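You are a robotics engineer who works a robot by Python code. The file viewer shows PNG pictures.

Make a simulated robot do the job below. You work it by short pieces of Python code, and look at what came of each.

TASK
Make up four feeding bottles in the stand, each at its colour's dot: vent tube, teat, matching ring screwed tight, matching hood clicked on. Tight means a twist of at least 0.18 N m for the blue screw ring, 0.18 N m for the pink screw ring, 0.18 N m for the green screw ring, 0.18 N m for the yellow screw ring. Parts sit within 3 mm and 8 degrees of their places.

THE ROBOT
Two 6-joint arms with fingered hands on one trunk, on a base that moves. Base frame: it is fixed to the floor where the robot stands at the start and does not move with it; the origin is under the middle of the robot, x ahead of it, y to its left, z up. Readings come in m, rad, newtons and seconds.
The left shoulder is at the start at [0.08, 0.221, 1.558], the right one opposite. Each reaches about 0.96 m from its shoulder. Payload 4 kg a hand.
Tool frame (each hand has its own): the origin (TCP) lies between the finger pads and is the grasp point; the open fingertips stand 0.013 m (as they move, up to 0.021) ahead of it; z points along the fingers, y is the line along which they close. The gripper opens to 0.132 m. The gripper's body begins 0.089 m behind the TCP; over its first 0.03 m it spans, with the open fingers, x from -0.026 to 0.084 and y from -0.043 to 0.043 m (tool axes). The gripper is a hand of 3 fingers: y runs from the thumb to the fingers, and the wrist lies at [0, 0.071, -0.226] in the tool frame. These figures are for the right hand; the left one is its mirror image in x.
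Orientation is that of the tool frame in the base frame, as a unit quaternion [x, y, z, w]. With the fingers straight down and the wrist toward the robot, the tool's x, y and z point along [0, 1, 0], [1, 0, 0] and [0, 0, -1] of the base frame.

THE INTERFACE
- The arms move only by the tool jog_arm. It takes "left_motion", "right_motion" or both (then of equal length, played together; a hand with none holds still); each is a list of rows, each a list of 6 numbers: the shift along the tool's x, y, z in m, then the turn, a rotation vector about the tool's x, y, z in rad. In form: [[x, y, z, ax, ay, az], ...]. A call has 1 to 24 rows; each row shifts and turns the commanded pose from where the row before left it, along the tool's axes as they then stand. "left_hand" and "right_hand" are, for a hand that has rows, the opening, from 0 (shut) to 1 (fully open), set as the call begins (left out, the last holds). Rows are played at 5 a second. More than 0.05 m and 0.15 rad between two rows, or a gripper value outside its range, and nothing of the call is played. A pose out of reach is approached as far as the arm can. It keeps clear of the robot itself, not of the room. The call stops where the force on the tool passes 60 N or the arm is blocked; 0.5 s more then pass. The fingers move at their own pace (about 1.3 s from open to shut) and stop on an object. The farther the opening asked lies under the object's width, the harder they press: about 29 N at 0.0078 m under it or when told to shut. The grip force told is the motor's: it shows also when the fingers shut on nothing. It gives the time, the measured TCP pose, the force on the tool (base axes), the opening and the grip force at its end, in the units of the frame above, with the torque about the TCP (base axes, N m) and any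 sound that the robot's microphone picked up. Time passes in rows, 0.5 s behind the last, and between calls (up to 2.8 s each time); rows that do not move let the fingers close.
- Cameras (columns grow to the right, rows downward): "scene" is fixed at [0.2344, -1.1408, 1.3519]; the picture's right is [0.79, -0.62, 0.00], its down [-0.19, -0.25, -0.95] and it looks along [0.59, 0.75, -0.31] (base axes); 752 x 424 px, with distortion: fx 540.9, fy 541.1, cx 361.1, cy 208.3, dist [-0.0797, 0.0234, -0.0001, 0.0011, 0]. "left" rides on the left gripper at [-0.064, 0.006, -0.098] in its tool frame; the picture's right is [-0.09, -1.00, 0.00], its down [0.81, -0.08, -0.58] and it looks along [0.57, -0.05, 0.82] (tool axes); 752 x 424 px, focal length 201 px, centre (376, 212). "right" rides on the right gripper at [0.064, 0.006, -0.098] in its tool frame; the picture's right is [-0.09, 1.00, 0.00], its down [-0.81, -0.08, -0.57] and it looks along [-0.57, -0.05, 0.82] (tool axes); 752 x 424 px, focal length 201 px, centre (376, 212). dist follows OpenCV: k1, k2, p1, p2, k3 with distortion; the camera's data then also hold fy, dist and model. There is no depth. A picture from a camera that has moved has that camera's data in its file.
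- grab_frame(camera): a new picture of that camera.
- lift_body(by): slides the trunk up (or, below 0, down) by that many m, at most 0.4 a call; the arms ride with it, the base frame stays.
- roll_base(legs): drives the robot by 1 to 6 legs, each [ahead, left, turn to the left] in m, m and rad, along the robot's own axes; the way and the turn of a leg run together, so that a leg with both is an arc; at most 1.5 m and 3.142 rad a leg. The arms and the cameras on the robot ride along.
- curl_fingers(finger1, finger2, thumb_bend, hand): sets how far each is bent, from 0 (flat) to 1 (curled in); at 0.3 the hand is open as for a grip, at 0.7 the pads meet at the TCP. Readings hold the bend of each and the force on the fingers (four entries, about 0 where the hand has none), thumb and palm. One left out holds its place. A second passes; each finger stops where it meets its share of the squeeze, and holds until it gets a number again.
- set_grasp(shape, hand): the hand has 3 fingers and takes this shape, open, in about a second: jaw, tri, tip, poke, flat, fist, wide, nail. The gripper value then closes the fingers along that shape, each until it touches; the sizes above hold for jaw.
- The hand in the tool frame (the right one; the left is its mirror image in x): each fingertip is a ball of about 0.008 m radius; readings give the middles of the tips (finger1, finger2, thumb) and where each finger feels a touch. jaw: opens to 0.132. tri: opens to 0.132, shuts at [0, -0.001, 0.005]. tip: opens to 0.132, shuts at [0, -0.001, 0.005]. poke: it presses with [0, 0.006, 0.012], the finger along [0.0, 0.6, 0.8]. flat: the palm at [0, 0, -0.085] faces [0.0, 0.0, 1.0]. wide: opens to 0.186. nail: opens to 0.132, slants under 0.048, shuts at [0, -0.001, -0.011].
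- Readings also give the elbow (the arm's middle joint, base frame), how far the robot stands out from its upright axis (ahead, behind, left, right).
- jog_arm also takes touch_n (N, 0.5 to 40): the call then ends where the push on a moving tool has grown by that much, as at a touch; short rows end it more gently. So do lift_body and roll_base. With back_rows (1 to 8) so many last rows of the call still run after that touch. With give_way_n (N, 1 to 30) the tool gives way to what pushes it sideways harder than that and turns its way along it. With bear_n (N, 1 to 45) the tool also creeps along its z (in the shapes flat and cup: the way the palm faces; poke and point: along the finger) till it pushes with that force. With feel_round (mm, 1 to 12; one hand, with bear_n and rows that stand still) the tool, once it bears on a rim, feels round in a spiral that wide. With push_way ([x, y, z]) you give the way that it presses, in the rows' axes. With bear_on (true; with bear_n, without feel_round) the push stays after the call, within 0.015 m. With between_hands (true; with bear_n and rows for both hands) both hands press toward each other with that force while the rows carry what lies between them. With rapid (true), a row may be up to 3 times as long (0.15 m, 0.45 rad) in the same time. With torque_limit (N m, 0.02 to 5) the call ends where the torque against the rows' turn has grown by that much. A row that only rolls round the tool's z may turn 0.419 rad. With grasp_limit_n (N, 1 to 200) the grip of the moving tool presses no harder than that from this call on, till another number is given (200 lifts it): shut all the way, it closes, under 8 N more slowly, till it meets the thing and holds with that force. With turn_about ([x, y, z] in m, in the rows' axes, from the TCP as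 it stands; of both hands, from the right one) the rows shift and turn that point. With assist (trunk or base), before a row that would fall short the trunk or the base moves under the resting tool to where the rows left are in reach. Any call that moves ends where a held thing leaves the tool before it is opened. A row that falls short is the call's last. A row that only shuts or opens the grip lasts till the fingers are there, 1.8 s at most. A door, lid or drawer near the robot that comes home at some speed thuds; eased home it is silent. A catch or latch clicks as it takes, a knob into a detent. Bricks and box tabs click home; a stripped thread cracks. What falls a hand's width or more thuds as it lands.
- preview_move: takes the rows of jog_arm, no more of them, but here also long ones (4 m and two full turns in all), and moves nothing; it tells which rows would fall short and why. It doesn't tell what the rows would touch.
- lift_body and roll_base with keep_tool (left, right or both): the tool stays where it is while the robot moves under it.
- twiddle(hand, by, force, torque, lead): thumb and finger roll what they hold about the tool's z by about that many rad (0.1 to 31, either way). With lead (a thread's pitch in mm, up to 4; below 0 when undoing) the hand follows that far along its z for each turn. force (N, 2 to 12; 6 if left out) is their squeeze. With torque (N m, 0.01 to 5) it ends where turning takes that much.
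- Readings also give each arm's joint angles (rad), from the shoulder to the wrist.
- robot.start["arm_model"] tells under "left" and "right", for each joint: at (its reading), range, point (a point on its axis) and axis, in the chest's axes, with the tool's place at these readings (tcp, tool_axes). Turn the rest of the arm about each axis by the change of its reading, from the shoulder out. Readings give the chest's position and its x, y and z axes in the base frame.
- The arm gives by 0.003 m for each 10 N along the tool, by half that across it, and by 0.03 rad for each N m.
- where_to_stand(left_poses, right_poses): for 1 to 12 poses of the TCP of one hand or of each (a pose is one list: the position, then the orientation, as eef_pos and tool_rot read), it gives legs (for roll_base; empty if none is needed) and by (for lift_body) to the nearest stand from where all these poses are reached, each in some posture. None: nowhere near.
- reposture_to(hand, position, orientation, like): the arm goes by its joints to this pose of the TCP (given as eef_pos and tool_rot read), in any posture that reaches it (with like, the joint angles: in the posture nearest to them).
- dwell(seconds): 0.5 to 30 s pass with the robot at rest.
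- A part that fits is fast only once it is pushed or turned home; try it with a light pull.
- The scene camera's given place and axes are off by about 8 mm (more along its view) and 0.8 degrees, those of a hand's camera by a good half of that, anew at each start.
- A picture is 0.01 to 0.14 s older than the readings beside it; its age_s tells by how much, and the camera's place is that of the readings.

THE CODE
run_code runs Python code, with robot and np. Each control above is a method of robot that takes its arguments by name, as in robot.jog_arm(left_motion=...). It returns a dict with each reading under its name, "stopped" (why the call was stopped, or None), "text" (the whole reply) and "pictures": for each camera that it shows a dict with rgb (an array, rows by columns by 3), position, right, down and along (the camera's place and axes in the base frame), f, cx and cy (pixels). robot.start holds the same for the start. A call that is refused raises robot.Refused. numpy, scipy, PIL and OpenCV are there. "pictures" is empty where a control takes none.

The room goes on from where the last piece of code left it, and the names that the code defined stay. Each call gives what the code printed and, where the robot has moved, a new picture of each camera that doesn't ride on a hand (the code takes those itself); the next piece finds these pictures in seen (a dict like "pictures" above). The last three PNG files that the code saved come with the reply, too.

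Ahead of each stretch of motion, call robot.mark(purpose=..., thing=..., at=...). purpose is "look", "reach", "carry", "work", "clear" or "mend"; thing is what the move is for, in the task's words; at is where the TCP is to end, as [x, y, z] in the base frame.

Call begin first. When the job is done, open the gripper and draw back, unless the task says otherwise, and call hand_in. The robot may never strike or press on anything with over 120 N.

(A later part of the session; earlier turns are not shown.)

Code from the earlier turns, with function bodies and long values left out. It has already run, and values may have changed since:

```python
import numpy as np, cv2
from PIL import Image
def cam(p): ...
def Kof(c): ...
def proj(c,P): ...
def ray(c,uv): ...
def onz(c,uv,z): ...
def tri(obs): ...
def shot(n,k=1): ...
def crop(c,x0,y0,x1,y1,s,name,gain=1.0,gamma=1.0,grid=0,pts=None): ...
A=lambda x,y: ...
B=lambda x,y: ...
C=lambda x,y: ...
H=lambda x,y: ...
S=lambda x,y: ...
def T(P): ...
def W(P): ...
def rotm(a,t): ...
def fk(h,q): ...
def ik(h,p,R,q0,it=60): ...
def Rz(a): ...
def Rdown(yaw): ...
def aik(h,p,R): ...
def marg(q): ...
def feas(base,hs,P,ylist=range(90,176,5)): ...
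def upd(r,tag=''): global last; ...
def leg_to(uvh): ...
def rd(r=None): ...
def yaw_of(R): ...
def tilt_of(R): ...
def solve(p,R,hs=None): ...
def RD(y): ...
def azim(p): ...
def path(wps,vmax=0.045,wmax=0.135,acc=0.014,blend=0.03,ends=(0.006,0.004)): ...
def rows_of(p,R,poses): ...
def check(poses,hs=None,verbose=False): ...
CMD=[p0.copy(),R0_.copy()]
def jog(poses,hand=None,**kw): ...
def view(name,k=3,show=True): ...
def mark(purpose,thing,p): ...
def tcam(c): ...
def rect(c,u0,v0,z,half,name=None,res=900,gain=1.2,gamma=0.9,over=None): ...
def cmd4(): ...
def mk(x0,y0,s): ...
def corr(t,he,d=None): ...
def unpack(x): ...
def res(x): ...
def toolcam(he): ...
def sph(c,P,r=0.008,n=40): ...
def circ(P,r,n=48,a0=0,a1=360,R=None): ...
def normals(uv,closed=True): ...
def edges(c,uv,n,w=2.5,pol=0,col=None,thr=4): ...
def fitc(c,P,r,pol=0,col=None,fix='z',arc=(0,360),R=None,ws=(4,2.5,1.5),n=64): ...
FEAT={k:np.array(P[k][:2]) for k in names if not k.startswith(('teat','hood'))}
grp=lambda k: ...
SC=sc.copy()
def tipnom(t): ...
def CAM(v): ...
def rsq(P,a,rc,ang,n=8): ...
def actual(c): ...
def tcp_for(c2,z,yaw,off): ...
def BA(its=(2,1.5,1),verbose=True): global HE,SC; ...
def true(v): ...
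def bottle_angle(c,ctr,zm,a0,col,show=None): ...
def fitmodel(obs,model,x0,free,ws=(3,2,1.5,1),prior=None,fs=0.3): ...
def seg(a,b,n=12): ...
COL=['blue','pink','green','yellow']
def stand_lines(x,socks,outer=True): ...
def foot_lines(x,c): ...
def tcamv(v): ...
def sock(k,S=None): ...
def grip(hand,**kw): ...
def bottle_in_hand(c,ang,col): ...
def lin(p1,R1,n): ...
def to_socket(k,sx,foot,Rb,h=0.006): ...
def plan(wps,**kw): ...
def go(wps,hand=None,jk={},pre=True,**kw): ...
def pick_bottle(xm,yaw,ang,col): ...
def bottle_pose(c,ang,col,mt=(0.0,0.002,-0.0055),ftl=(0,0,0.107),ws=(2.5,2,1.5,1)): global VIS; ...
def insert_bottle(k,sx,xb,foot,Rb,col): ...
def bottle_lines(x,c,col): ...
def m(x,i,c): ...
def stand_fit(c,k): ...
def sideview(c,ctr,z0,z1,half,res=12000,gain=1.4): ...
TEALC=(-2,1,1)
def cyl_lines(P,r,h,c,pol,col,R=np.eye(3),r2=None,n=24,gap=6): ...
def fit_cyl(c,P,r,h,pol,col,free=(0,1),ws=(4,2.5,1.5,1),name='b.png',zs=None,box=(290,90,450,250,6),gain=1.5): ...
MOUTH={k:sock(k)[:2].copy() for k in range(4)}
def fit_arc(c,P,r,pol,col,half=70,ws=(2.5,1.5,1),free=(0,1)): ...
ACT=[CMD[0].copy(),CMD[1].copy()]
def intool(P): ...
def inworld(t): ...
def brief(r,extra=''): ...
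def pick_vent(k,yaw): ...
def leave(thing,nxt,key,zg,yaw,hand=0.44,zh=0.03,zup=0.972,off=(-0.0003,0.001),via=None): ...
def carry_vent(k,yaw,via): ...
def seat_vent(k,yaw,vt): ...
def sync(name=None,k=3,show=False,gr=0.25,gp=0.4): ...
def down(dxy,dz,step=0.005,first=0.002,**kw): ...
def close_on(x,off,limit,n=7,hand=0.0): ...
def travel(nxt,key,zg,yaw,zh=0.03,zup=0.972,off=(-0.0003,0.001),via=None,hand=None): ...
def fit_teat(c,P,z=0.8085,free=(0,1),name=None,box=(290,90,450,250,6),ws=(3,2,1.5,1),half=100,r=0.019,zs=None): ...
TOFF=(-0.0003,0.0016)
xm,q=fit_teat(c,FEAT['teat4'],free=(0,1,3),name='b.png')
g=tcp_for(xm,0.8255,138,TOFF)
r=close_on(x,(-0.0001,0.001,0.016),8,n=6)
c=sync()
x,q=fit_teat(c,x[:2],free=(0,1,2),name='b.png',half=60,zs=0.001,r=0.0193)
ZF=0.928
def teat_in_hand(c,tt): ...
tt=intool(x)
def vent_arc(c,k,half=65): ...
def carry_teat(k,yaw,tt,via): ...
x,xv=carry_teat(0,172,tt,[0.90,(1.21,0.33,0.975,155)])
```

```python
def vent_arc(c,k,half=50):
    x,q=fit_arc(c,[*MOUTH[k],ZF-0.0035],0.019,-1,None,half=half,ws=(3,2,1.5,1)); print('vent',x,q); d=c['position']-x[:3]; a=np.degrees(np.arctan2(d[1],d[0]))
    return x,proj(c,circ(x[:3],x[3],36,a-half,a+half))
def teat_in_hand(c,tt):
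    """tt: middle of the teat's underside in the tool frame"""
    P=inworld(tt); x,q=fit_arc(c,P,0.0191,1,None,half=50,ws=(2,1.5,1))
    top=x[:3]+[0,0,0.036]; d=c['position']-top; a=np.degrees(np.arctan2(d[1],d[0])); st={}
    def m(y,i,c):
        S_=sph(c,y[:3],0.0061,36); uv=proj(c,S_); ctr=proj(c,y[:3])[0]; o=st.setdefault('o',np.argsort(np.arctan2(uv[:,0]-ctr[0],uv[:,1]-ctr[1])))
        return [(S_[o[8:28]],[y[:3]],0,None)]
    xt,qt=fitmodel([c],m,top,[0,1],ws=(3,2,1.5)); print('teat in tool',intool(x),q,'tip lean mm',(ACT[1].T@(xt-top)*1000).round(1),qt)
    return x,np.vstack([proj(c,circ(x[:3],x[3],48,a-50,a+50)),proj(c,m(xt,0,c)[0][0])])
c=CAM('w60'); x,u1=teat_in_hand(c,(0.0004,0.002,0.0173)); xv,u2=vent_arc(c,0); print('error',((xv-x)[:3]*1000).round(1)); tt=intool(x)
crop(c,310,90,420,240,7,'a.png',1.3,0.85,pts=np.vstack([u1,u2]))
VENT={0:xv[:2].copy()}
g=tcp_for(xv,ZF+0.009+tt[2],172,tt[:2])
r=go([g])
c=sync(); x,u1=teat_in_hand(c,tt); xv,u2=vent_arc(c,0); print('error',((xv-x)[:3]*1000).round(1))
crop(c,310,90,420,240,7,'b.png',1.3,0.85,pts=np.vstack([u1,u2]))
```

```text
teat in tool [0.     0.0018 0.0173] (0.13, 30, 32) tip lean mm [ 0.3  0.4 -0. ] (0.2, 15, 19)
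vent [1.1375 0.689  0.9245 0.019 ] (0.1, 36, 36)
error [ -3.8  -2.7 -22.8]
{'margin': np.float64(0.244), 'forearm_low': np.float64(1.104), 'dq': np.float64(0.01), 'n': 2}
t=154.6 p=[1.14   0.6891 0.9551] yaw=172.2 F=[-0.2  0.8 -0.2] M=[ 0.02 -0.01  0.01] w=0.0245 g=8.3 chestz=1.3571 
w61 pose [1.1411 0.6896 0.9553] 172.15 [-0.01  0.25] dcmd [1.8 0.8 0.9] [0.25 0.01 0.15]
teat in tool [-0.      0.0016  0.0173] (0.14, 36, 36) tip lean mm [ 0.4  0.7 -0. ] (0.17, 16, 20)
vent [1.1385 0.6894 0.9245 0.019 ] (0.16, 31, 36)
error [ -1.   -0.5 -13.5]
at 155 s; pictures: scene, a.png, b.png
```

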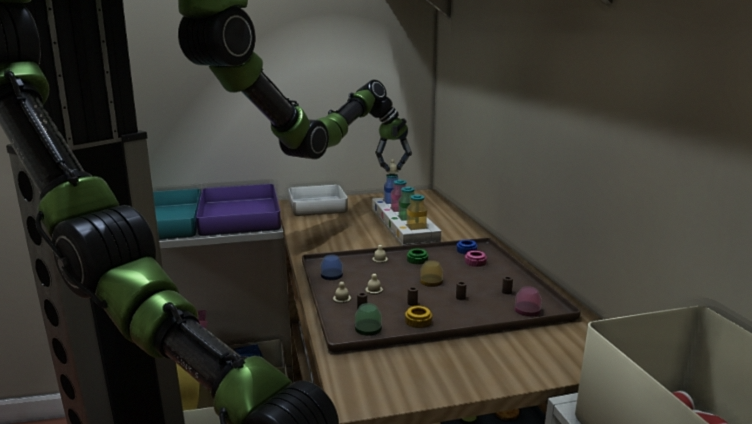

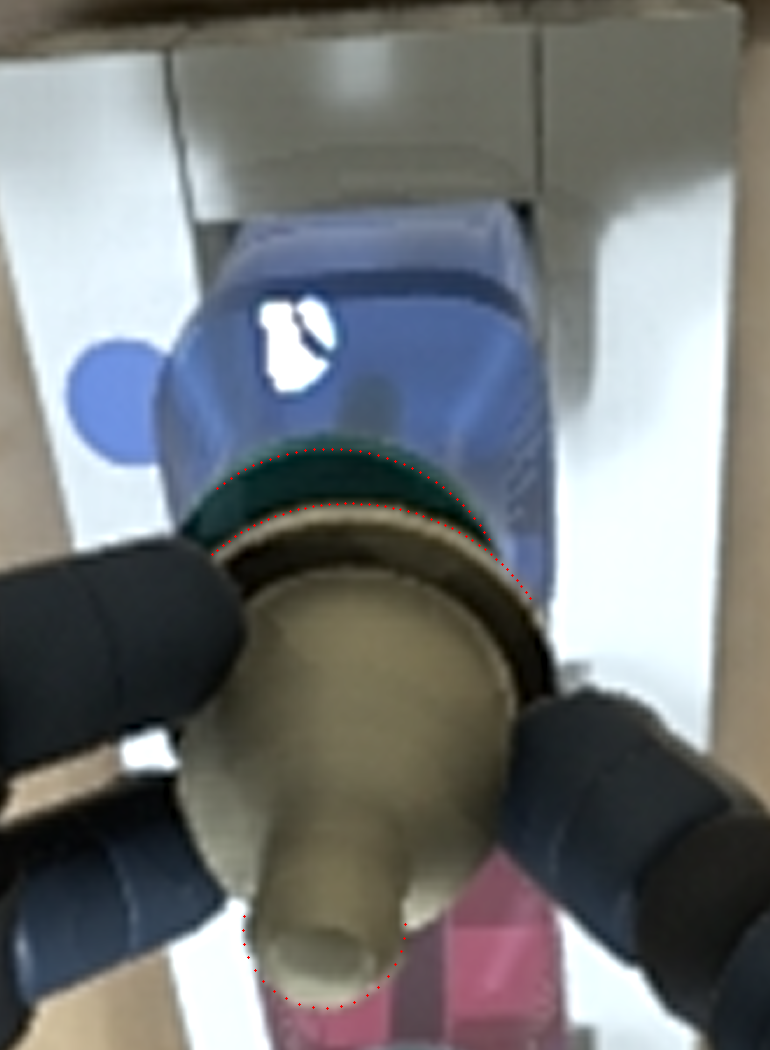

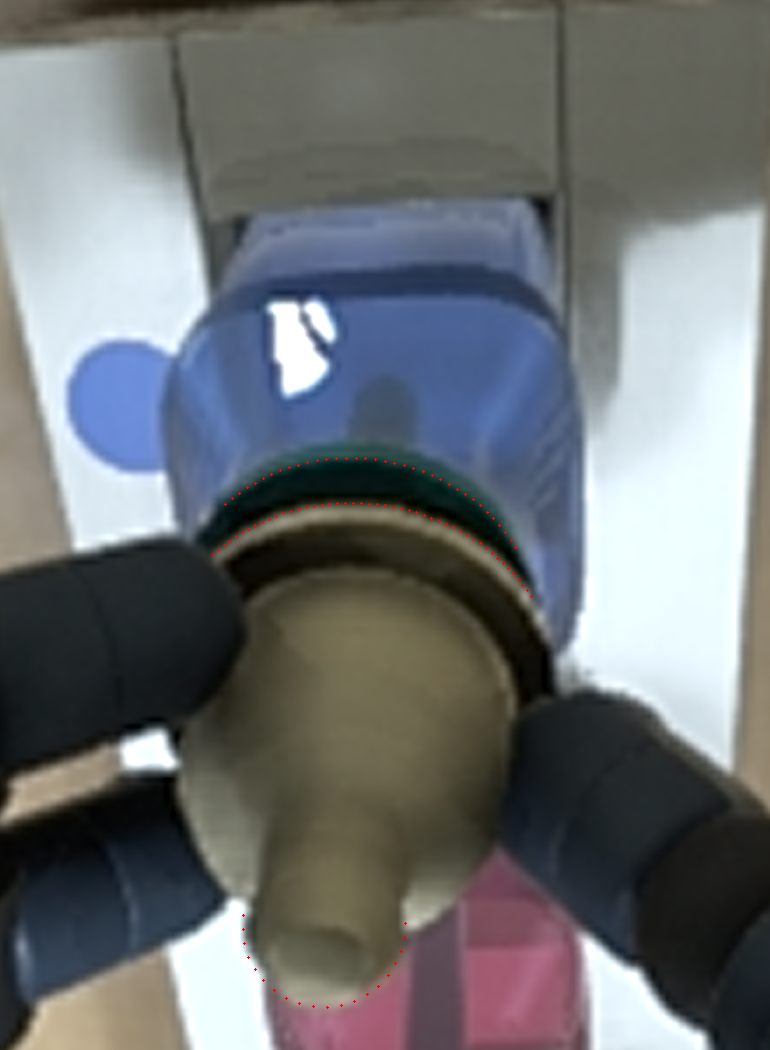

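```python
def vent_arc(c,k,half=50):
    x,q=fit_arc(c,[*VENT.get(k,MOUTH[k]),ZF],0.019,-1,None,half=half,ws=(3,2,1.5,1)); print('vent',x,q); d=c['position']-x[:3]; a=np.degrees(np.arctan2(d[1],d[0]))
    return x,proj(c,circ(x[:3],x[3],36,a-half,a+half))
xv,u2=vent_arc(c,0); e=(xv-x)[:2]; print(e*1000)
r=down(e*0.8,0.014,step=0.003,first=0.002,touch_n=2)
c=sync(); x,u1=teat_in_hand(c,tt); print('teat underside',x)
crop(c,310,90,420,240,7,'b.png',1.3,0.85,pts=u1)
Image.fromarray(sideview(corr(tcam(shot('scene',4)),SC),MOUTH[0],0.89,0.98,0.05,8000)).save('c.png')
```

```text
vent [1.1387 0.6906 0.928  0.019 ] (0.1, 33, 36)
[-0.7795  0.6669]
t=156.4 p=[1.1396 0.688  0.9447] yaw=172.2 F=[-0.7 -0.2  1.4] M=[-0.   -0.04  0.03] w=0.0223 g=8.0 chestz=1.3571 
   | stopped in row 5 (left hand): the force on the tool changed by as much as was asked; the commanded pose now lies on the row's line, as far along as the tool got
w62 pose [1.1396 0.6887 0.9449] 172.15 [-0.06  0.27] dcmd [-0.8 -1.4  3.6] [0.21 0.05 0.11]
teat in tool [0.0002 0.0013 0.0173] (0.08, 33, 33) tip lean mm [-0.2  0.   0. ] (0.13, 14, 20)
teat underside [1.1383 0.6888 0.9276 0.0191]
at 156 s; pictures: scene, b.png, c.png
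```

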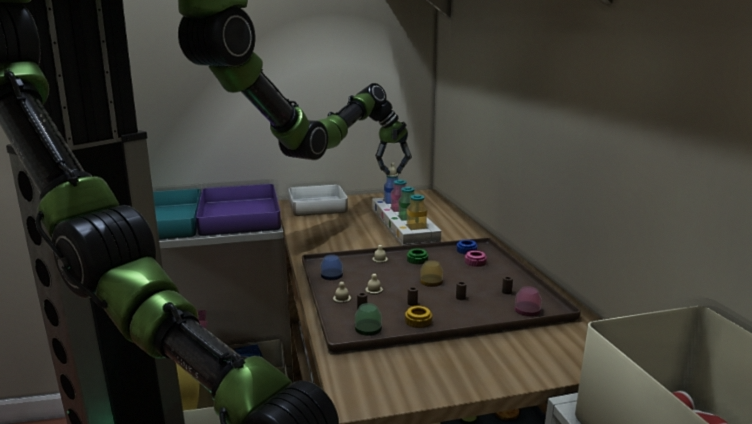

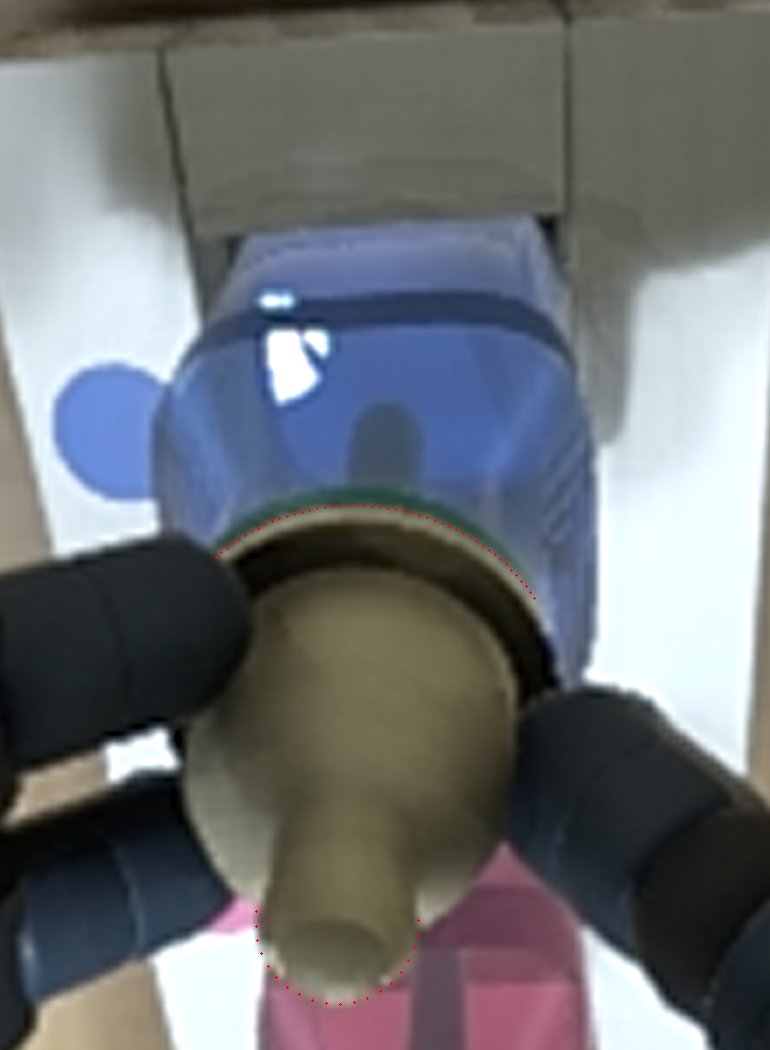

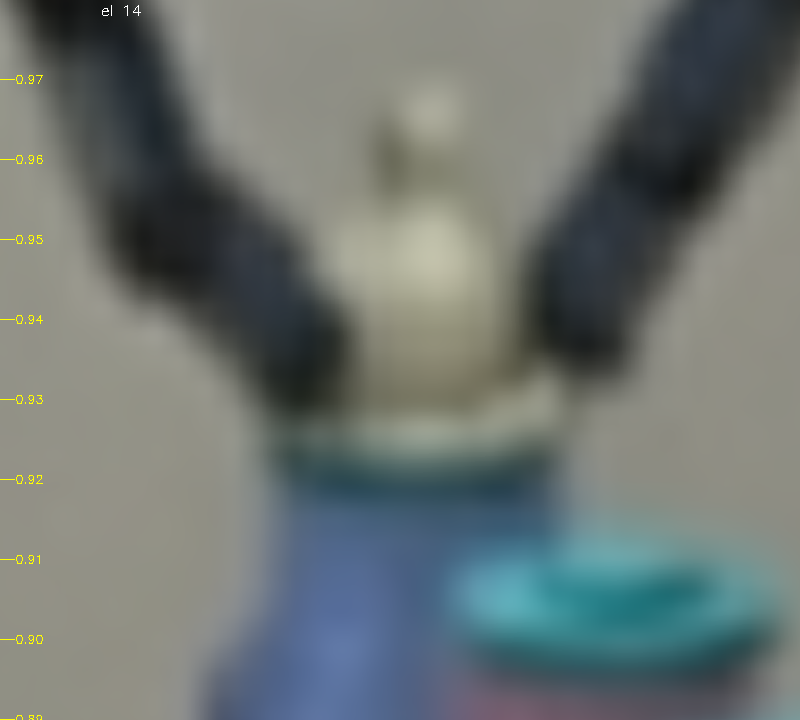

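```python
def release_teat(k):
    mark('clear','teat',(*CMD[0][:2],0.99)); r=grip(0.33)
    c=sync(); x,u1=teat_in_hand(c,intool([*TEAT[k],ZF])); xv,q=fit_arc(c,[*VENT[k],ZF-0.0035],0.019,0,None,half=50,ws=(1.5,1)); print('teat',x,'vent',xv,q); TEAT[k]=x[:2].copy()
    crop(c,310,90,420,240,7,'c.png',1.3,0.85,pts=u1)
def pick_teat(key,yaw):
    c=sync(); xm,q=fit_teat(c,FEAT[key],free=(0,1,3)); print(xm,q,intool(xm)); assert q[1]>30
    g=tcp_for(xm,0.8245,yaw,TOFF)
    r=go([(g[0],g[1],0.845,yaw),g],blend=0.01)
    c=sync(); x,q=fit_teat(c,xm[:2]); print('before closing',x,q,intool(x))
    r=close_on(x,(-0.0001,0.0016,0.0155),8,n=6); assert r['left_grip_force']>4 and 0.019<r['left_grip_width']<0.029
    c=sync(); x,u1=teat_in_hand(c,(0,0.0018,ACT[0][2]-0.806)); crop(c,310,90,420,240,7,'b.png',1.6,0.85,pts=u1); return intool(x)
TEAT={0:x[:2].copy()}
release_teat(0)
r=travel('teat','teat3',0.8245,150,zh=0.042,zup=0.99,off=TOFF,via=[(1.07,0.52,0.985,162)])
tt=pick_teat('teat3',150)
```

```text
t=157.6 p=[1.1394 0.688  0.9443] yaw=172.2 F=[-0.8 -0.5 -0.7] M=[0.03 0.   0.02] w=0.0435 g=0.1 chestz=1.3571 
w63 pose [1.1395 0.6887 0.9445] 172.15 [-0.06  0.27] dcmd [-0.6 -0.9 -0.4] [0.16 0.04 0.09]
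teat in tool [0.0001 0.0015 0.0165] (0.06, 33, 33) tip lean mm [-0.5 -0.   0. ] (0.26, 14, 20)
teat [1.138  0.6889 0.928  0.0191] vent [1.1376 0.6895 0.9245 0.019 ] (0.07, 36, 36)
{'margin': np.float64(0.237), 'forearm_low': np.float64(1.01), 'dq': np.float64(0.17), 'n': 14}
t=161.5 p=[1.0087 0.3056 0.8673] yaw=150.1 F=[-0.2 -0.3 -1.1] M=[-0.    0.01  0.01] w=0.0437 g=0.0 chestz=1.3578 
w64 pose [1.0087 0.3055 0.8666] 150.0 [ 0.14 -0.21] dcmd [ 0.4 -1.4  0.1] [-0.21 -0.14  0.  ]
[1.0064 0.3081 0.8085 0.0192] (0.14, 44, 48) [-0.0012  0.0035  0.0581]
{'margin': np.float64(0.452), 'forearm_low': np.float64(1.011), 'dq': np.float64(0.04), 'n': 4}
t=162.7 p=[1.0057 0.3092 0.8233] yaw=150.1 F=[ 0.  -0.3 -0.3] M=[ 0.    0.   -0.03] w=0.0437 g=0.1 chestz=1.3578 
w65 pose [1.0066 0.3087 0.8235] 150.04 [ 0.07 -0.19] dcmd [-1.   1.6 -1. ] [-0.19 -0.07  0.04]
before closing [1.0069 0.3083 0.8085 0.019 ] (0.2, 39, 47) [ 0.0002 -0.0004  0.015 ]
correction [ 0.3 -2.  -0.5]
t=164.3 p=[1.0076 0.3077 0.824 ] yaw=150.1 F=[-0.5 -0.4 -0.3] M=[-0.03 -0.04 -0.03] w=0.0222 g=8.3 chestz=1.3578 
[3.2, 3.4, 0.0, 0.0, 6.8, 0.0] [[-0.0124, 0.0187, 0.0052], [0.0122, 0.0208, 0.0047], [-0.0009, -0.0178, 0.0037]]
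w66 pose [1.0075 0.3082 0.8245] 150.06 [ 0.11 -0.17] dcmd [-0.7  0.7  0.5] [-0.12 -0.09  0.05]
teat in tool [0.002  0.0021 0.0185] (0.12, 25, 29) tip lean mm [-2.   0.9 -0. ] (0.35, 15, 20)
at 164 s; pictures: scene, c.png, b.png
```

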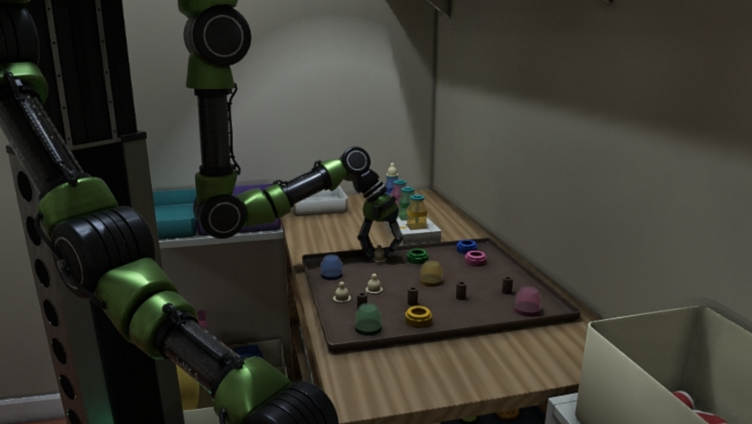

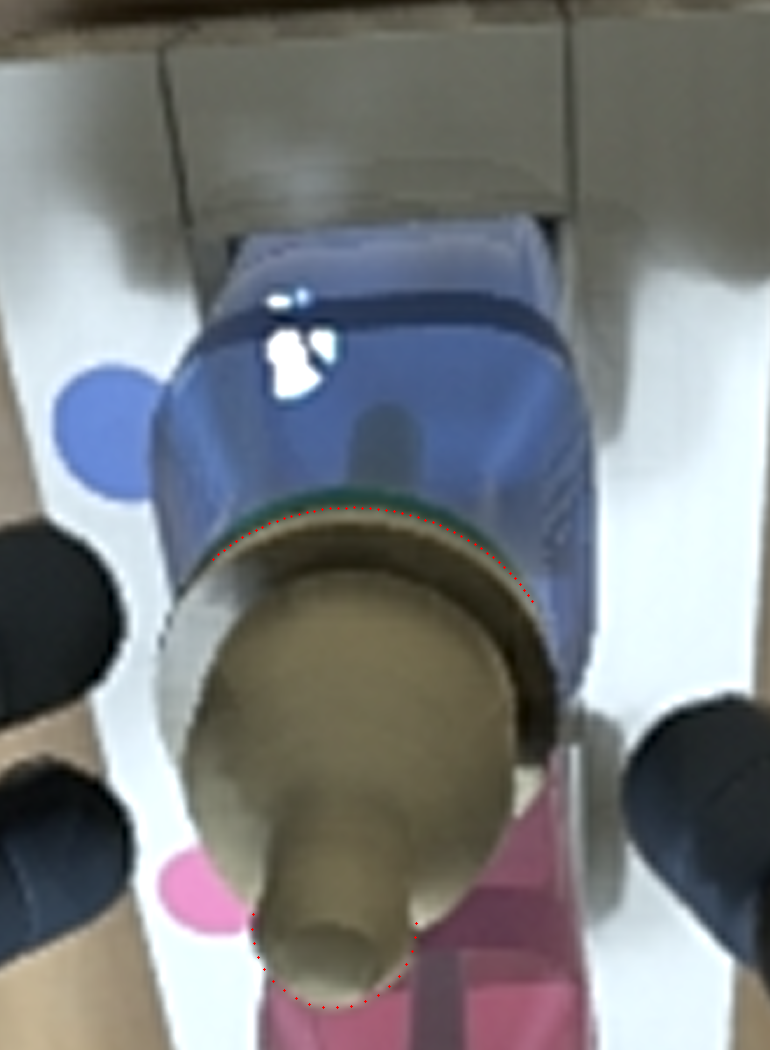

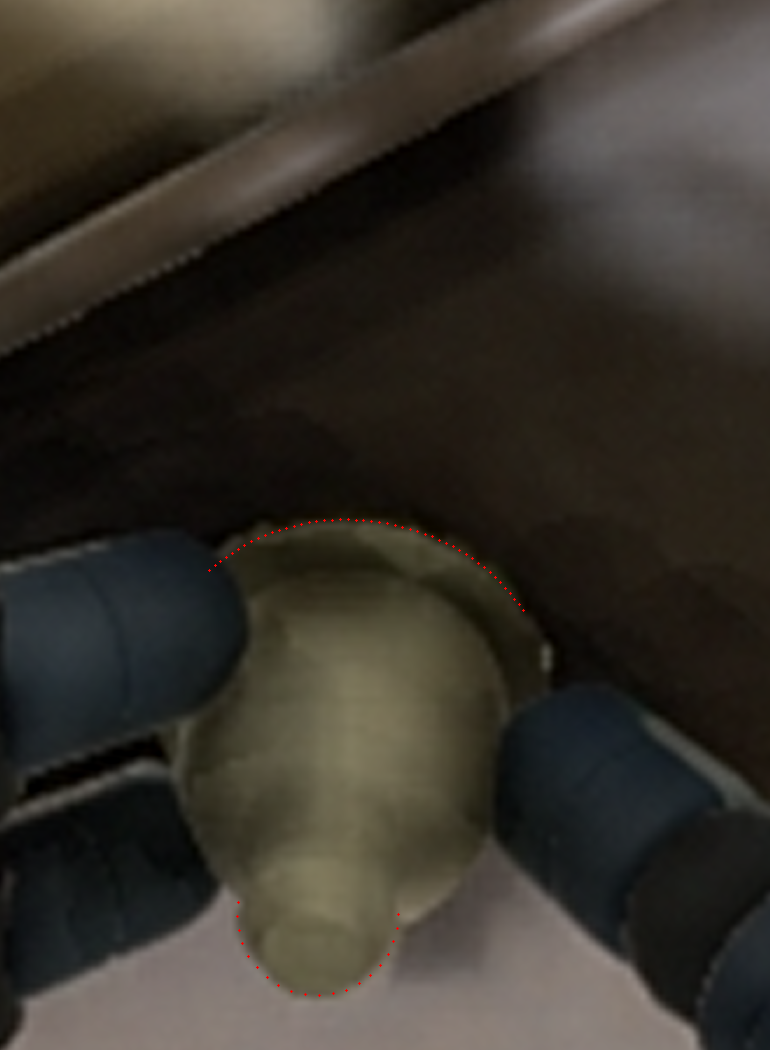

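```python
VENT.update({1:np.array([1.1410,0.6030]),2:np.array([1.1414,0.5207]),3:np.array([1.1432,0.4355])})
def place_teat(k,yaw,tt,via):
    p=CMD[0]; y0=yaw_of(CMD[1]); g=tcp_for(VENT[k],ZF+0.013+tt[2],yaw,tt[:2])
    mark('carry','teat onto the %s bottle'%COL[k],(g[0],g[1],ZF+tt[2]))
    r=go([(p[0],p[1],via[0],y0)]+via[1:]+[(g[0],g[1],g[2]+0.022,yaw),g],blend=[0.035]+[0.06]*(len(via)-1)+[0.018])
    c=sync(); x,u1=teat_in_hand(c,tt); xv,u2=vent_arc(c,k); e=(xv-x)[:3]; print('error',(e*1000).round(1))
    crop(c,310,90,420,240,7,'a.png',1.3,0.85,pts=np.vstack([u1,u2])); tt=intool(x); VENT[k]=xv[:2].copy()
    assert np.linalg.norm(e[:2])<0.005
    if np.linalg.norm(e[:2])>0.0015:
        r=go([tcp_for(xv,ZF+0.008+tt[2],yaw,tt[:2])])
        c=sync(); x,u1=teat_in_hand(c,tt); xv,u2=vent_arc(c,k); e=(xv-x)[:3]; print('error',(e*1000).round(1))
    r=down(e[:2]*0.85,-e[2]+0.004,step=0.003,first=0.002,touch_n=2)
    c=sync(); x,u1=teat_in_hand(c,tt); print('teat underside',x); TEAT[k]=x[:2].copy()
    crop(c,310,90,420,240,7,'b.png',1.3,0.85,pts=u1); return x
x=place_teat(1,168,np.array([0.0003,0.0022,0.0185]),[0.89,(1.06,0.50,0.975,160)])
```

```text
{'margin': np.float64(0.243), 'forearm_low': np.float64(1.005), 'dq': np.float64(0.13), 'n': 13}
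t=167.8 p=[1.1441 0.604  0.9599] yaw=167.7 F=[0.6 0.3 0.2] M=[ 0.01 -0.02  0.03] w=0.0216 g=7.9 chestz=1.359 
w67 pose [1.1445 0.604  0.96  ] 167.73 [ 0.05 -0.1 ] dcmd [1.2 1.2 0.5] [-0.1  -0.05 -0.27]
teat in tool [0.0006 0.0021 0.0185] (0.11, 34, 35) tip lean mm [-0.8  0.5 -0. ] (0.23, 15, 19)
vent [1.1408 0.6029 0.928  0.019 ] (0.16, 34, 35)
error [ -1.5  -0.9 -13.5]
{'margin': np.float64(0.349), 'forearm_low': np.float64(1.067), 'dq': 0, 'n': 1}
t=168.4 p=[1.1428 0.6033 0.955 ] yaw=167.7 F=[-0.5 -0.5  0. ] M=[-0.01  0.03 -0.02] w=0.0216 g=8.3 chestz=1.359 
w68 pose [1.1432 0.6028 0.9551] 167.74 [ 0.01 -0.14] dcmd [ 0.2 -0.2  0.6] [-0.14 -0.01 -0.26]
teat in tool [0.0006 0.002  0.0185] (0.1, 35, 36) tip lean mm [-0.8  0.6 -0. ] (0.2, 14, 19)
vent [1.1409 0.6029 0.928  0.019 ] (0.12, 36, 36)
error [-0.2  0.2 -8.6]
t=170.1 p=[1.1454 0.6033 0.9467] yaw=167.7 F=[-0.9 -0.3  2.1] M=[ 0.    0.02 -0.02] w=0.0222 g=8.2 chestz=1.359 
   | stopped in row 5 (left hand): the force on the tool changed by as much as was asked; the commanded pose now lies on the row's line, as far along as the tool got
w69 pose [1.1453 0.6024 0.9462] 167.71 [-0.14 -0.04] dcmd [ 2.3 -0.6  3.7] [-0.01  0.14 -0.22]
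teat in tool [0.0009 0.0022 0.0185] (0.09, 31, 32) tip lean mm [-0.8  0.1 -0. ] (0.33, 18, 20)
teat underside [1.1429 0.602  0.9277 0.0191]
at 170 s; pictures: scene, a.png, b.png
```

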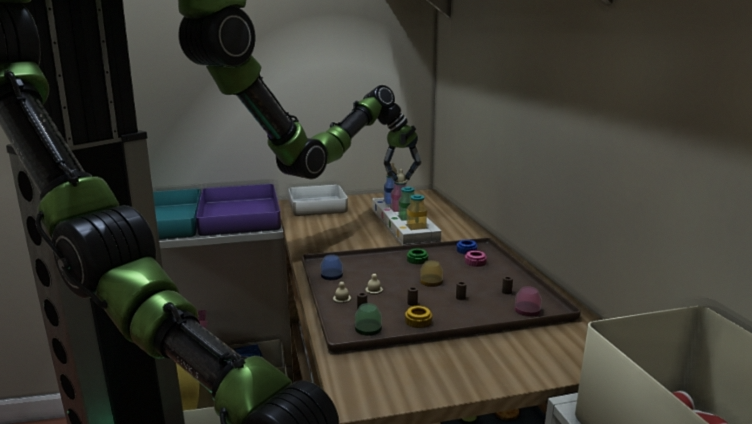

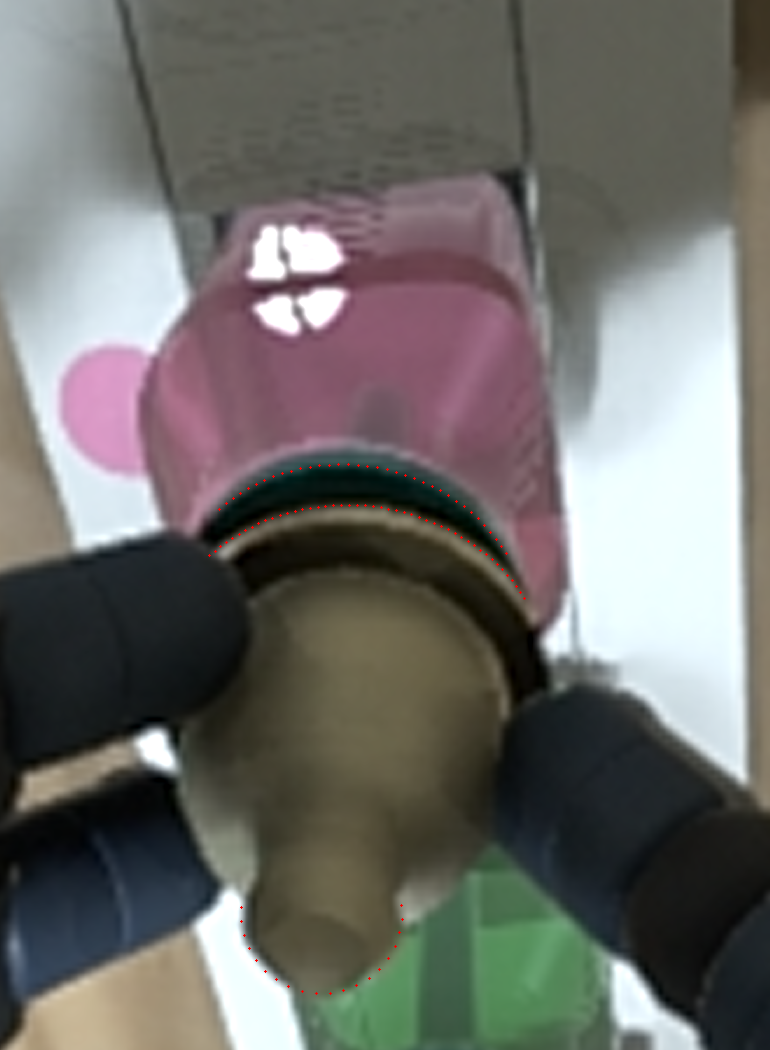

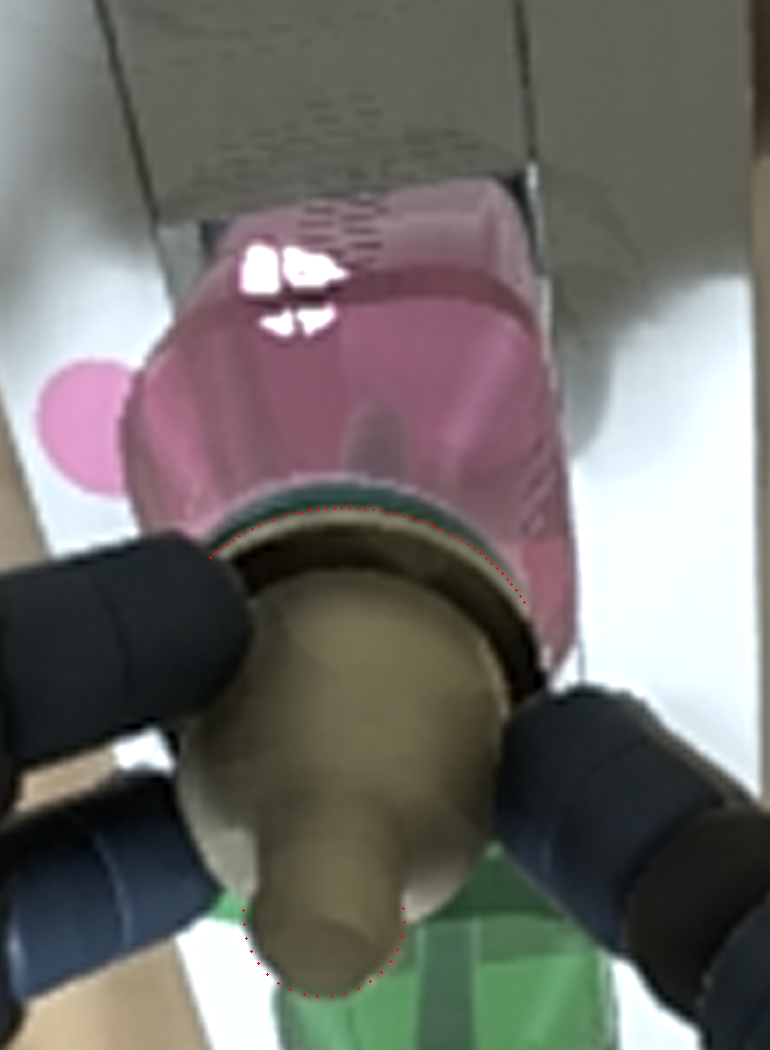

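```python
release_teat(1)
r=travel('teat','teat2',0.8245,118,zh=0.042,zup=0.99,off=TOFF,via=[(1.05,0.42,0.965,150)])
tt=pick_teat('teat2',118)
```

```text
t=171.3 p=[1.1452 0.6031 0.9464] yaw=167.7 F=[-1.1 -0.3  0. ] M=[-0.03 -0.01  0.03] w=0.0431 g=0.0 chestz=1.359 
w70 pose [1.1451 0.6022 0.9458] 167.71 [-0.03 -0.04] dcmd [ 1.2 -0.6 -0.3] [-0.01 -0.01 -0.16]
teat in tool [0.0006 0.0022 0.0178] (0.09, 32, 33) tip lean mm [-0.9  0.2 -0. ] (0.34, 13, 19)
teat [1.1428 0.602  0.928  0.0191] vent [1.1408 0.6028 0.9245 0.019 ] (0.51, 11, 26)
{'margin': np.float64(0.194), 'forearm_low': np.float64(1.007), 'dq': np.float64(0.14), 'n': 16}
t=175.6 p=[0.9514 0.1393 0.8669] yaw=117.9 F=[ 0.3  0.1 -0.2] M=[0.03 0.05 0.  ] w=0.0432 g=0.0 chestz=1.3572 
w71 pose [0.9523 0.1386 0.8665] 117.9 [-0.   -0.07] dcmd [ 0.2  0.3 -0. ] [-0.07  0.   -0.1 ]
[0.9529 0.1397 0.8085 0.0191] (0.19, 42, 48) [-0.0012  0.0008  0.058 ]
{'margin': np.float64(0.367), 'forearm_low': np.float64(1.022), 'dq': np.float64(0.04), 'n': 4}
t=176.9 p=[0.9525 0.1372 0.824 ] yaw=117.9 F=[ 0.  -0.3  0.1] M=[0.04 0.01 0.  ] w=0.0432 g=0.0 chestz=1.3572 
w72 pose [0.9523 0.1369 0.8246] 117.95 [-0.03 -0.03] dcmd [-1.1 -1.3  0.1] [-0.03  0.03 -0.05]
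before closing [0.952  0.1391 0.8085 0.019 ] (0.35, 28, 48) [-0.0007  0.0021  0.0161]
correction [-0.6  0.5  0.6]
t=179.3 p=[0.9525 0.1367 0.8241] yaw=117.9 F=[ 0.4 -0.4  0.3] M=[ 0.03 -0.01  0.03] w=0.0211 g=7.8 chestz=1.3572 
[4.2, 3.2, 0.1, 0.0, 7.3, 0.0] [[-0.0119, 0.019, 0.0049], [0.0113, 0.0184, 0.0051], [-0.0003, -0.0191, 0.0045]]
w73 pose [0.9524 0.137  0.8239] 117.93 [-0.   -0.02] dcmd [-0.2 -0.6 -0.1] [-0.01 -0.   -0.06]
teat in tool [-0.0001  0.0017  0.0179] (0.24, 28, 34) tip lean mm [-0.9  0.4 -0. ] (0.21, 14, 20)
at 179 s; pictures: scene, c.png, b.png
```

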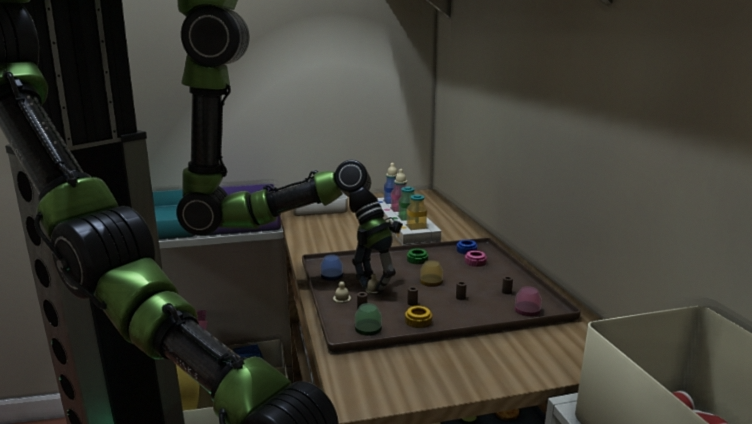

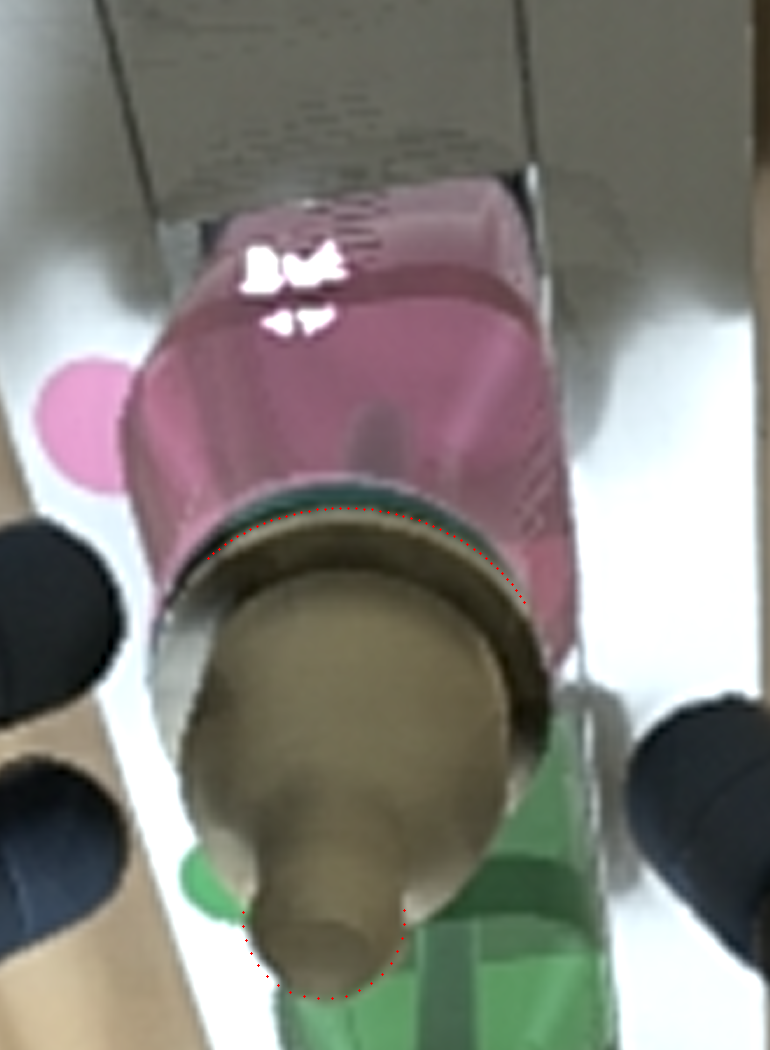

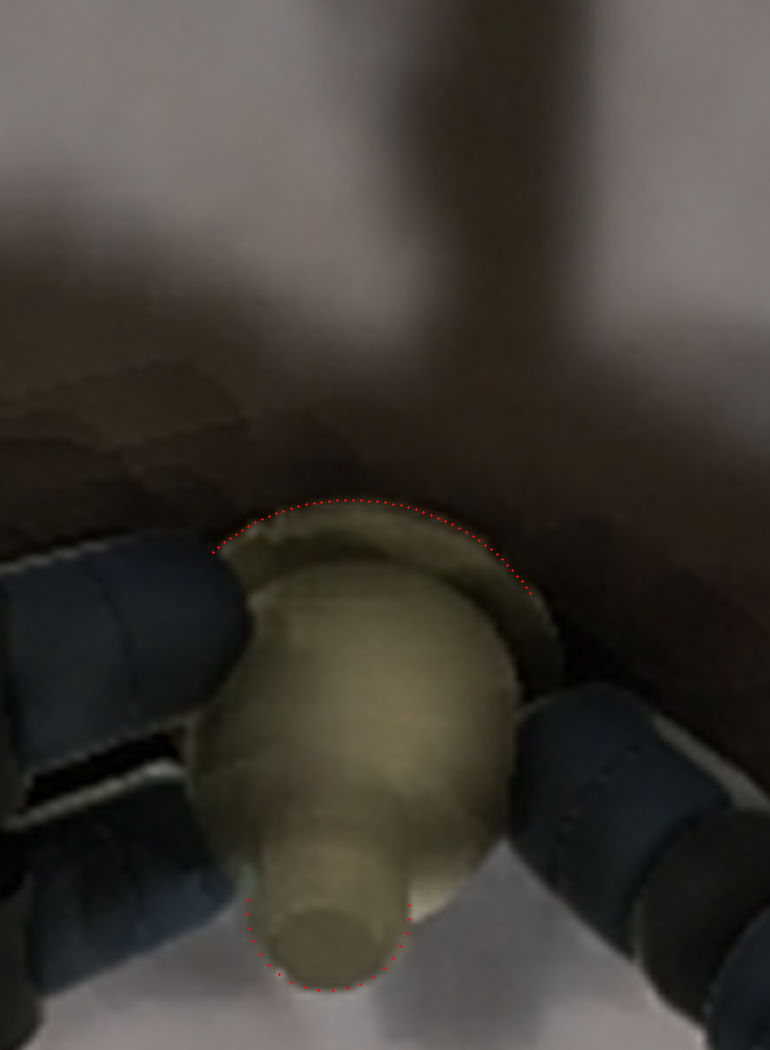

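```python
def place_teat(k,yaw,tt,via):
    bias=0.5*(MOUTH[k]-VENT[k]); bias*=min(1,0.0006/np.linalg.norm(bias))
    p=CMD[0]; y0=yaw_of(CMD[1]); g=tcp_for(VENT[k]+bias,ZF+0.012+tt[2],yaw,tt[:2])
    mark('carry','teat onto the %s bottle'%COL[k],(g[0],g[1],ZF+tt[2]))
    r=go([(p[0],p[1],via[0],y0)]+via[1:]+[(g[0],g[1],g[2]+0.022,yaw),g],blend=[0.035]+[0.06]*(len(via)-1)+[0.018])
    c=sync(); x,u1=teat_in_hand(c,tt); xv,u2=vent_arc(c,k); e=(xv-x)[:3]+[*bias,0]; print('error',(e*1000).round(1))
    crop(c,310,90,420,240,7,'a.png',1.3,0.85,pts=np.vstack([u1,u2])); tt=intool(x); VENT[k]=xv[:2].copy()
    assert np.linalg.norm(e[:2])<0.005
    if np.linalg.norm(e[:2])>0.002:
        r=go([tcp_for(xv[:2]+bias,ZF+0.008+tt[2],yaw,tt[:2])])
        c=sync(); x,u1=teat_in_hand(c,tt); xv,u2=vent_arc(c,k); e=(xv-x)[:3]+[*bias,0]; print('error',(e*1000).round(1))
    r=down(e[:2],-e[2]+0.0002,step=0.003,first=0.002)
    c=sync(); x,u1=teat_in_hand(c,tt); print('teat underside',x,'vent',VENT[k],'mouth',MOUTH[k]); TEAT[k]=x[:2].copy()
    crop(c,310,90,420,240,7,'b.png',1.3,0.85,pts=u1); return x
x=place_teat(2,165,np.array([-0.0003,0.0018,0.0179]),[0.89,(1.05,0.42,0.975,152)])
```

```text
{'margin': np.float64(0.185), 'forearm_low': np.float64(1.004), 'dq': np.float64(0.13), 'n': 15}
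t=183.0 p=[1.1435 0.5222 0.9562] yaw=164.8 F=[0.9 0.5 0.1] M=[-0.03  0.04 -0.01] w=0.021 g=7.8 chestz=1.3582 
w74 pose [1.1432 0.5224 0.956 ] 164.78 [-0.06  0.12] dcmd [-0.2  3.  -1.9] [ 0.12  0.06 -0.22]
teat in tool [-0.0004  0.0011  0.0179] (0.06, 32, 32) tip lean mm [-0.8  0.6  0. ] (0.25, 20, 20)
vent [1.1416 0.5211 0.928  0.019 ] (0.29, 26, 35)
error [ -0.2  -2.5 -10.1]
{'margin': np.float64(0.428), 'forearm_low': np.float64(1.04), 'dq': 0, 'n': 1}
t=184.2 p=[1.1425 0.5185 0.9525] yaw=165.2 F=[ 0.2 -0.7  0. ] M=[-0.04  0.01  0.02] w=0.021 g=7.9 chestz=1.3582 
w75 pose [1.1422 0.5187 0.9526] 165.24 [-0.12  0.03] dcmd [-0.8 -1.3 -1.3] [0.03 0.12 0.24]
teat in tool [-0.0005  0.0011  0.0179] (0.06, 35, 35) tip lean mm [-0.7  0.6  0. ] (0.28, 20, 20)
vent [1.1406 0.5208 0.928  0.019 ] (0.14, 32, 35)
error [-0.2  0.9 -6.7]
t=185.1 p=[1.1417 0.5212 0.9447] yaw=165.2 F=[ 0.2 -0.1 -0.1] M=[ 0.07  0.03 -0.01] w=0.021 g=7.7 chestz=1.3582 
w76 pose [1.1417 0.521  0.9449] 165.15 [-0.2  -0.07] dcmd [-0.3  1.4 -0.8] [-0.08  0.17  0.09]
teat in tool [-0.0003  0.0011  0.0179] (0.07, 28, 28) tip lean mm [-0.8  0.4 -0. ] (0.25, 19, 20)
teat underside [1.1407 0.5216 0.927  0.0191] vent [1.1416 0.5211] mouth [1.1421 0.5198]
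at 185 s; pictures: scene, a.png, b.png
```

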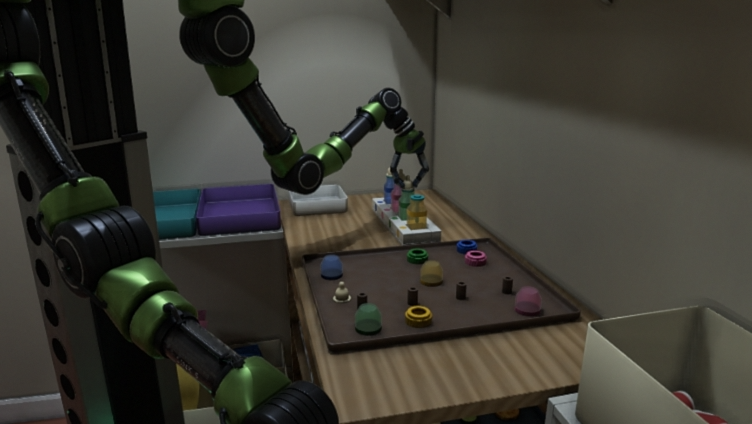

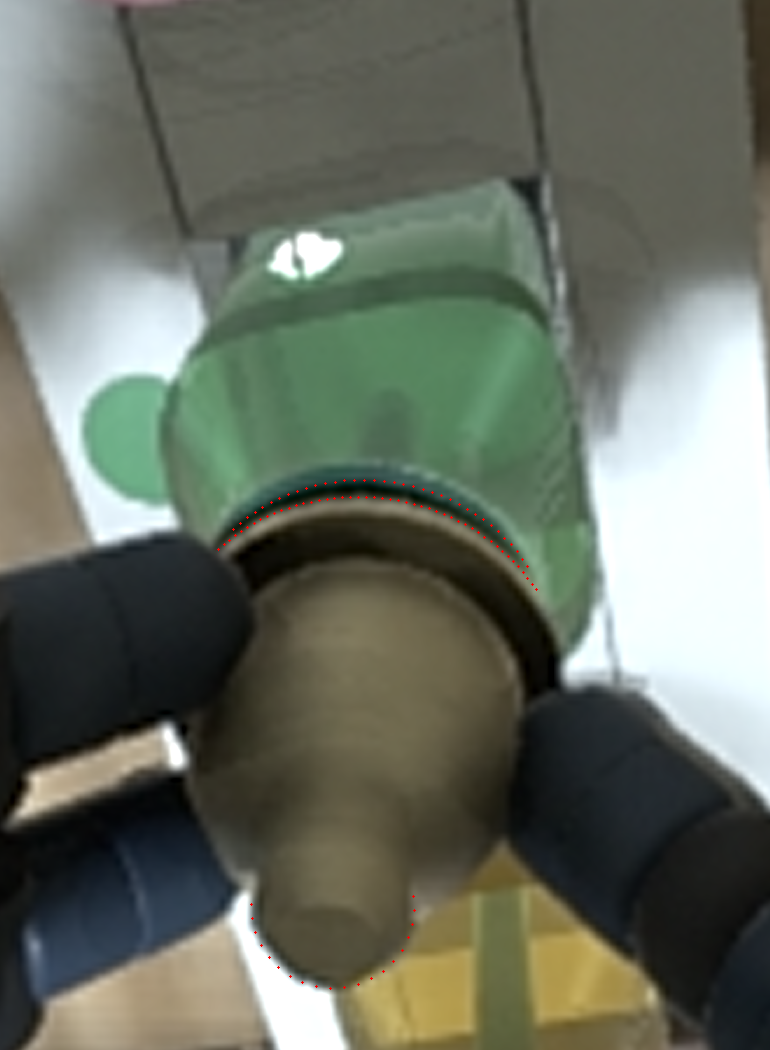

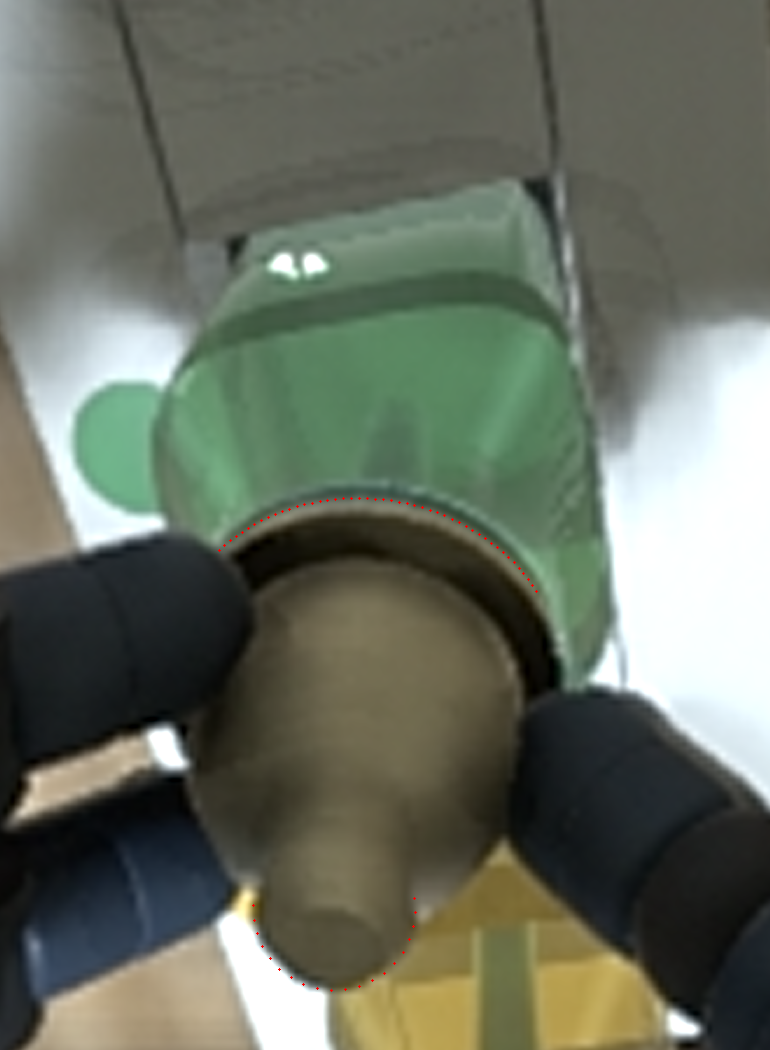

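```python
release_teat(2)
r=travel('teat','teat1',0.8245,92,zh=0.042,zup=0.99,off=TOFF,via=[(1.04,0.38,0.96,150)])
tt=pick_teat('teat1',92)
```

```text
t=186.4 p=[1.1418 0.521  0.9448] yaw=165.3 F=[-0.1 -0.4  0. ] M=[ 0.01  0.03 -0.02] w=0.0418 g=0.0 chestz=1.3582 
w77 pose [1.1418 0.5208 0.945 ] 165.2 [-0.19 -0.07] dcmd [-0.1  0.7 -0.4] [-0.05  0.12  0.12]
teat in tool [-0.0008  0.0011  0.017 ] (0.07, 28, 28) tip lean mm [-1.4  0.  -0. ] (0.28, 17, 20)
teat [1.1409 0.5218 0.928  0.0191] vent [1.1416 0.5211 0.9245 0.019 ] (0.27, 23, 33)
{'margin': np.float64(0.161), 'forearm_low': np.float64(1.013), 'dq': np.float64(0.12), 'n': 16}
t=191.0 p=[0.8765 0.111  0.8693] yaw=92.1 F=[-0.1  0.  -0.5] M=[ 0.   -0.01 -0.02] w=0.0424 g=0.0 chestz=1.3575 
w78 pose [0.8761 0.1107 0.8693] 92.1 [ 0.23 -0.1 ] dcmd [ 2.  -2.1  2.8] [-0.1  -0.23  0.1 ]
[0.8748 0.1124 0.8085 0.0192] (0.15, 45, 48) [0.0015 0.0019 0.0608]
{'margin': np.float64(0.272), 'forearm_low': np.float64(1.034), 'dq': np.float64(0.04), 'n': 4}
t=192.2 p=[0.8764 0.1102 0.8252] yaw=92.1 F=[0.2 0.3 0. ] M=[-0.02 -0.01  0.01] w=0.0424 g=0.0 chestz=1.3575 
w79 pose [0.8769 0.1106 0.8249] 92.12 [ 0.22 -0.09] dcmd [ 2.3 -0.2  0.4] [-0.09 -0.22  0.12]
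before closing [0.8749 0.1131 0.8085 0.019 ] (0.22, 36, 46) [0.002  0.0026 0.0164]
correction [2.1 1.  0.9]
t=193.6 p=[0.874  0.1109 0.8236] yaw=92.1 F=[ 0.5 -0.1 -0.4] M=[ 0.   -0.01  0.01] w=0.0215 g=8.3 chestz=1.3575 
[4.0, 4.0, 0.1, 0.1, 8.0, 0.0] [[-0.0113, 0.0165, 0.0057], [0.0119, 0.0184, 0.0056], [0.0, -0.0189, 0.0044]]
w80 pose [0.8747 0.1105 0.8236] 92.04 [ 0.22 -0.05] dcmd [-0.1 -1.  -0.4] [-0.03 -0.17  0.01]
teat in tool [0.0015 0.0011 0.0176] (0.14, 24, 26) tip lean mm [-0.5  0.9  0. ] (0.13, 18, 20)
at 194 s; pictures: scene, c.png, b.png
```

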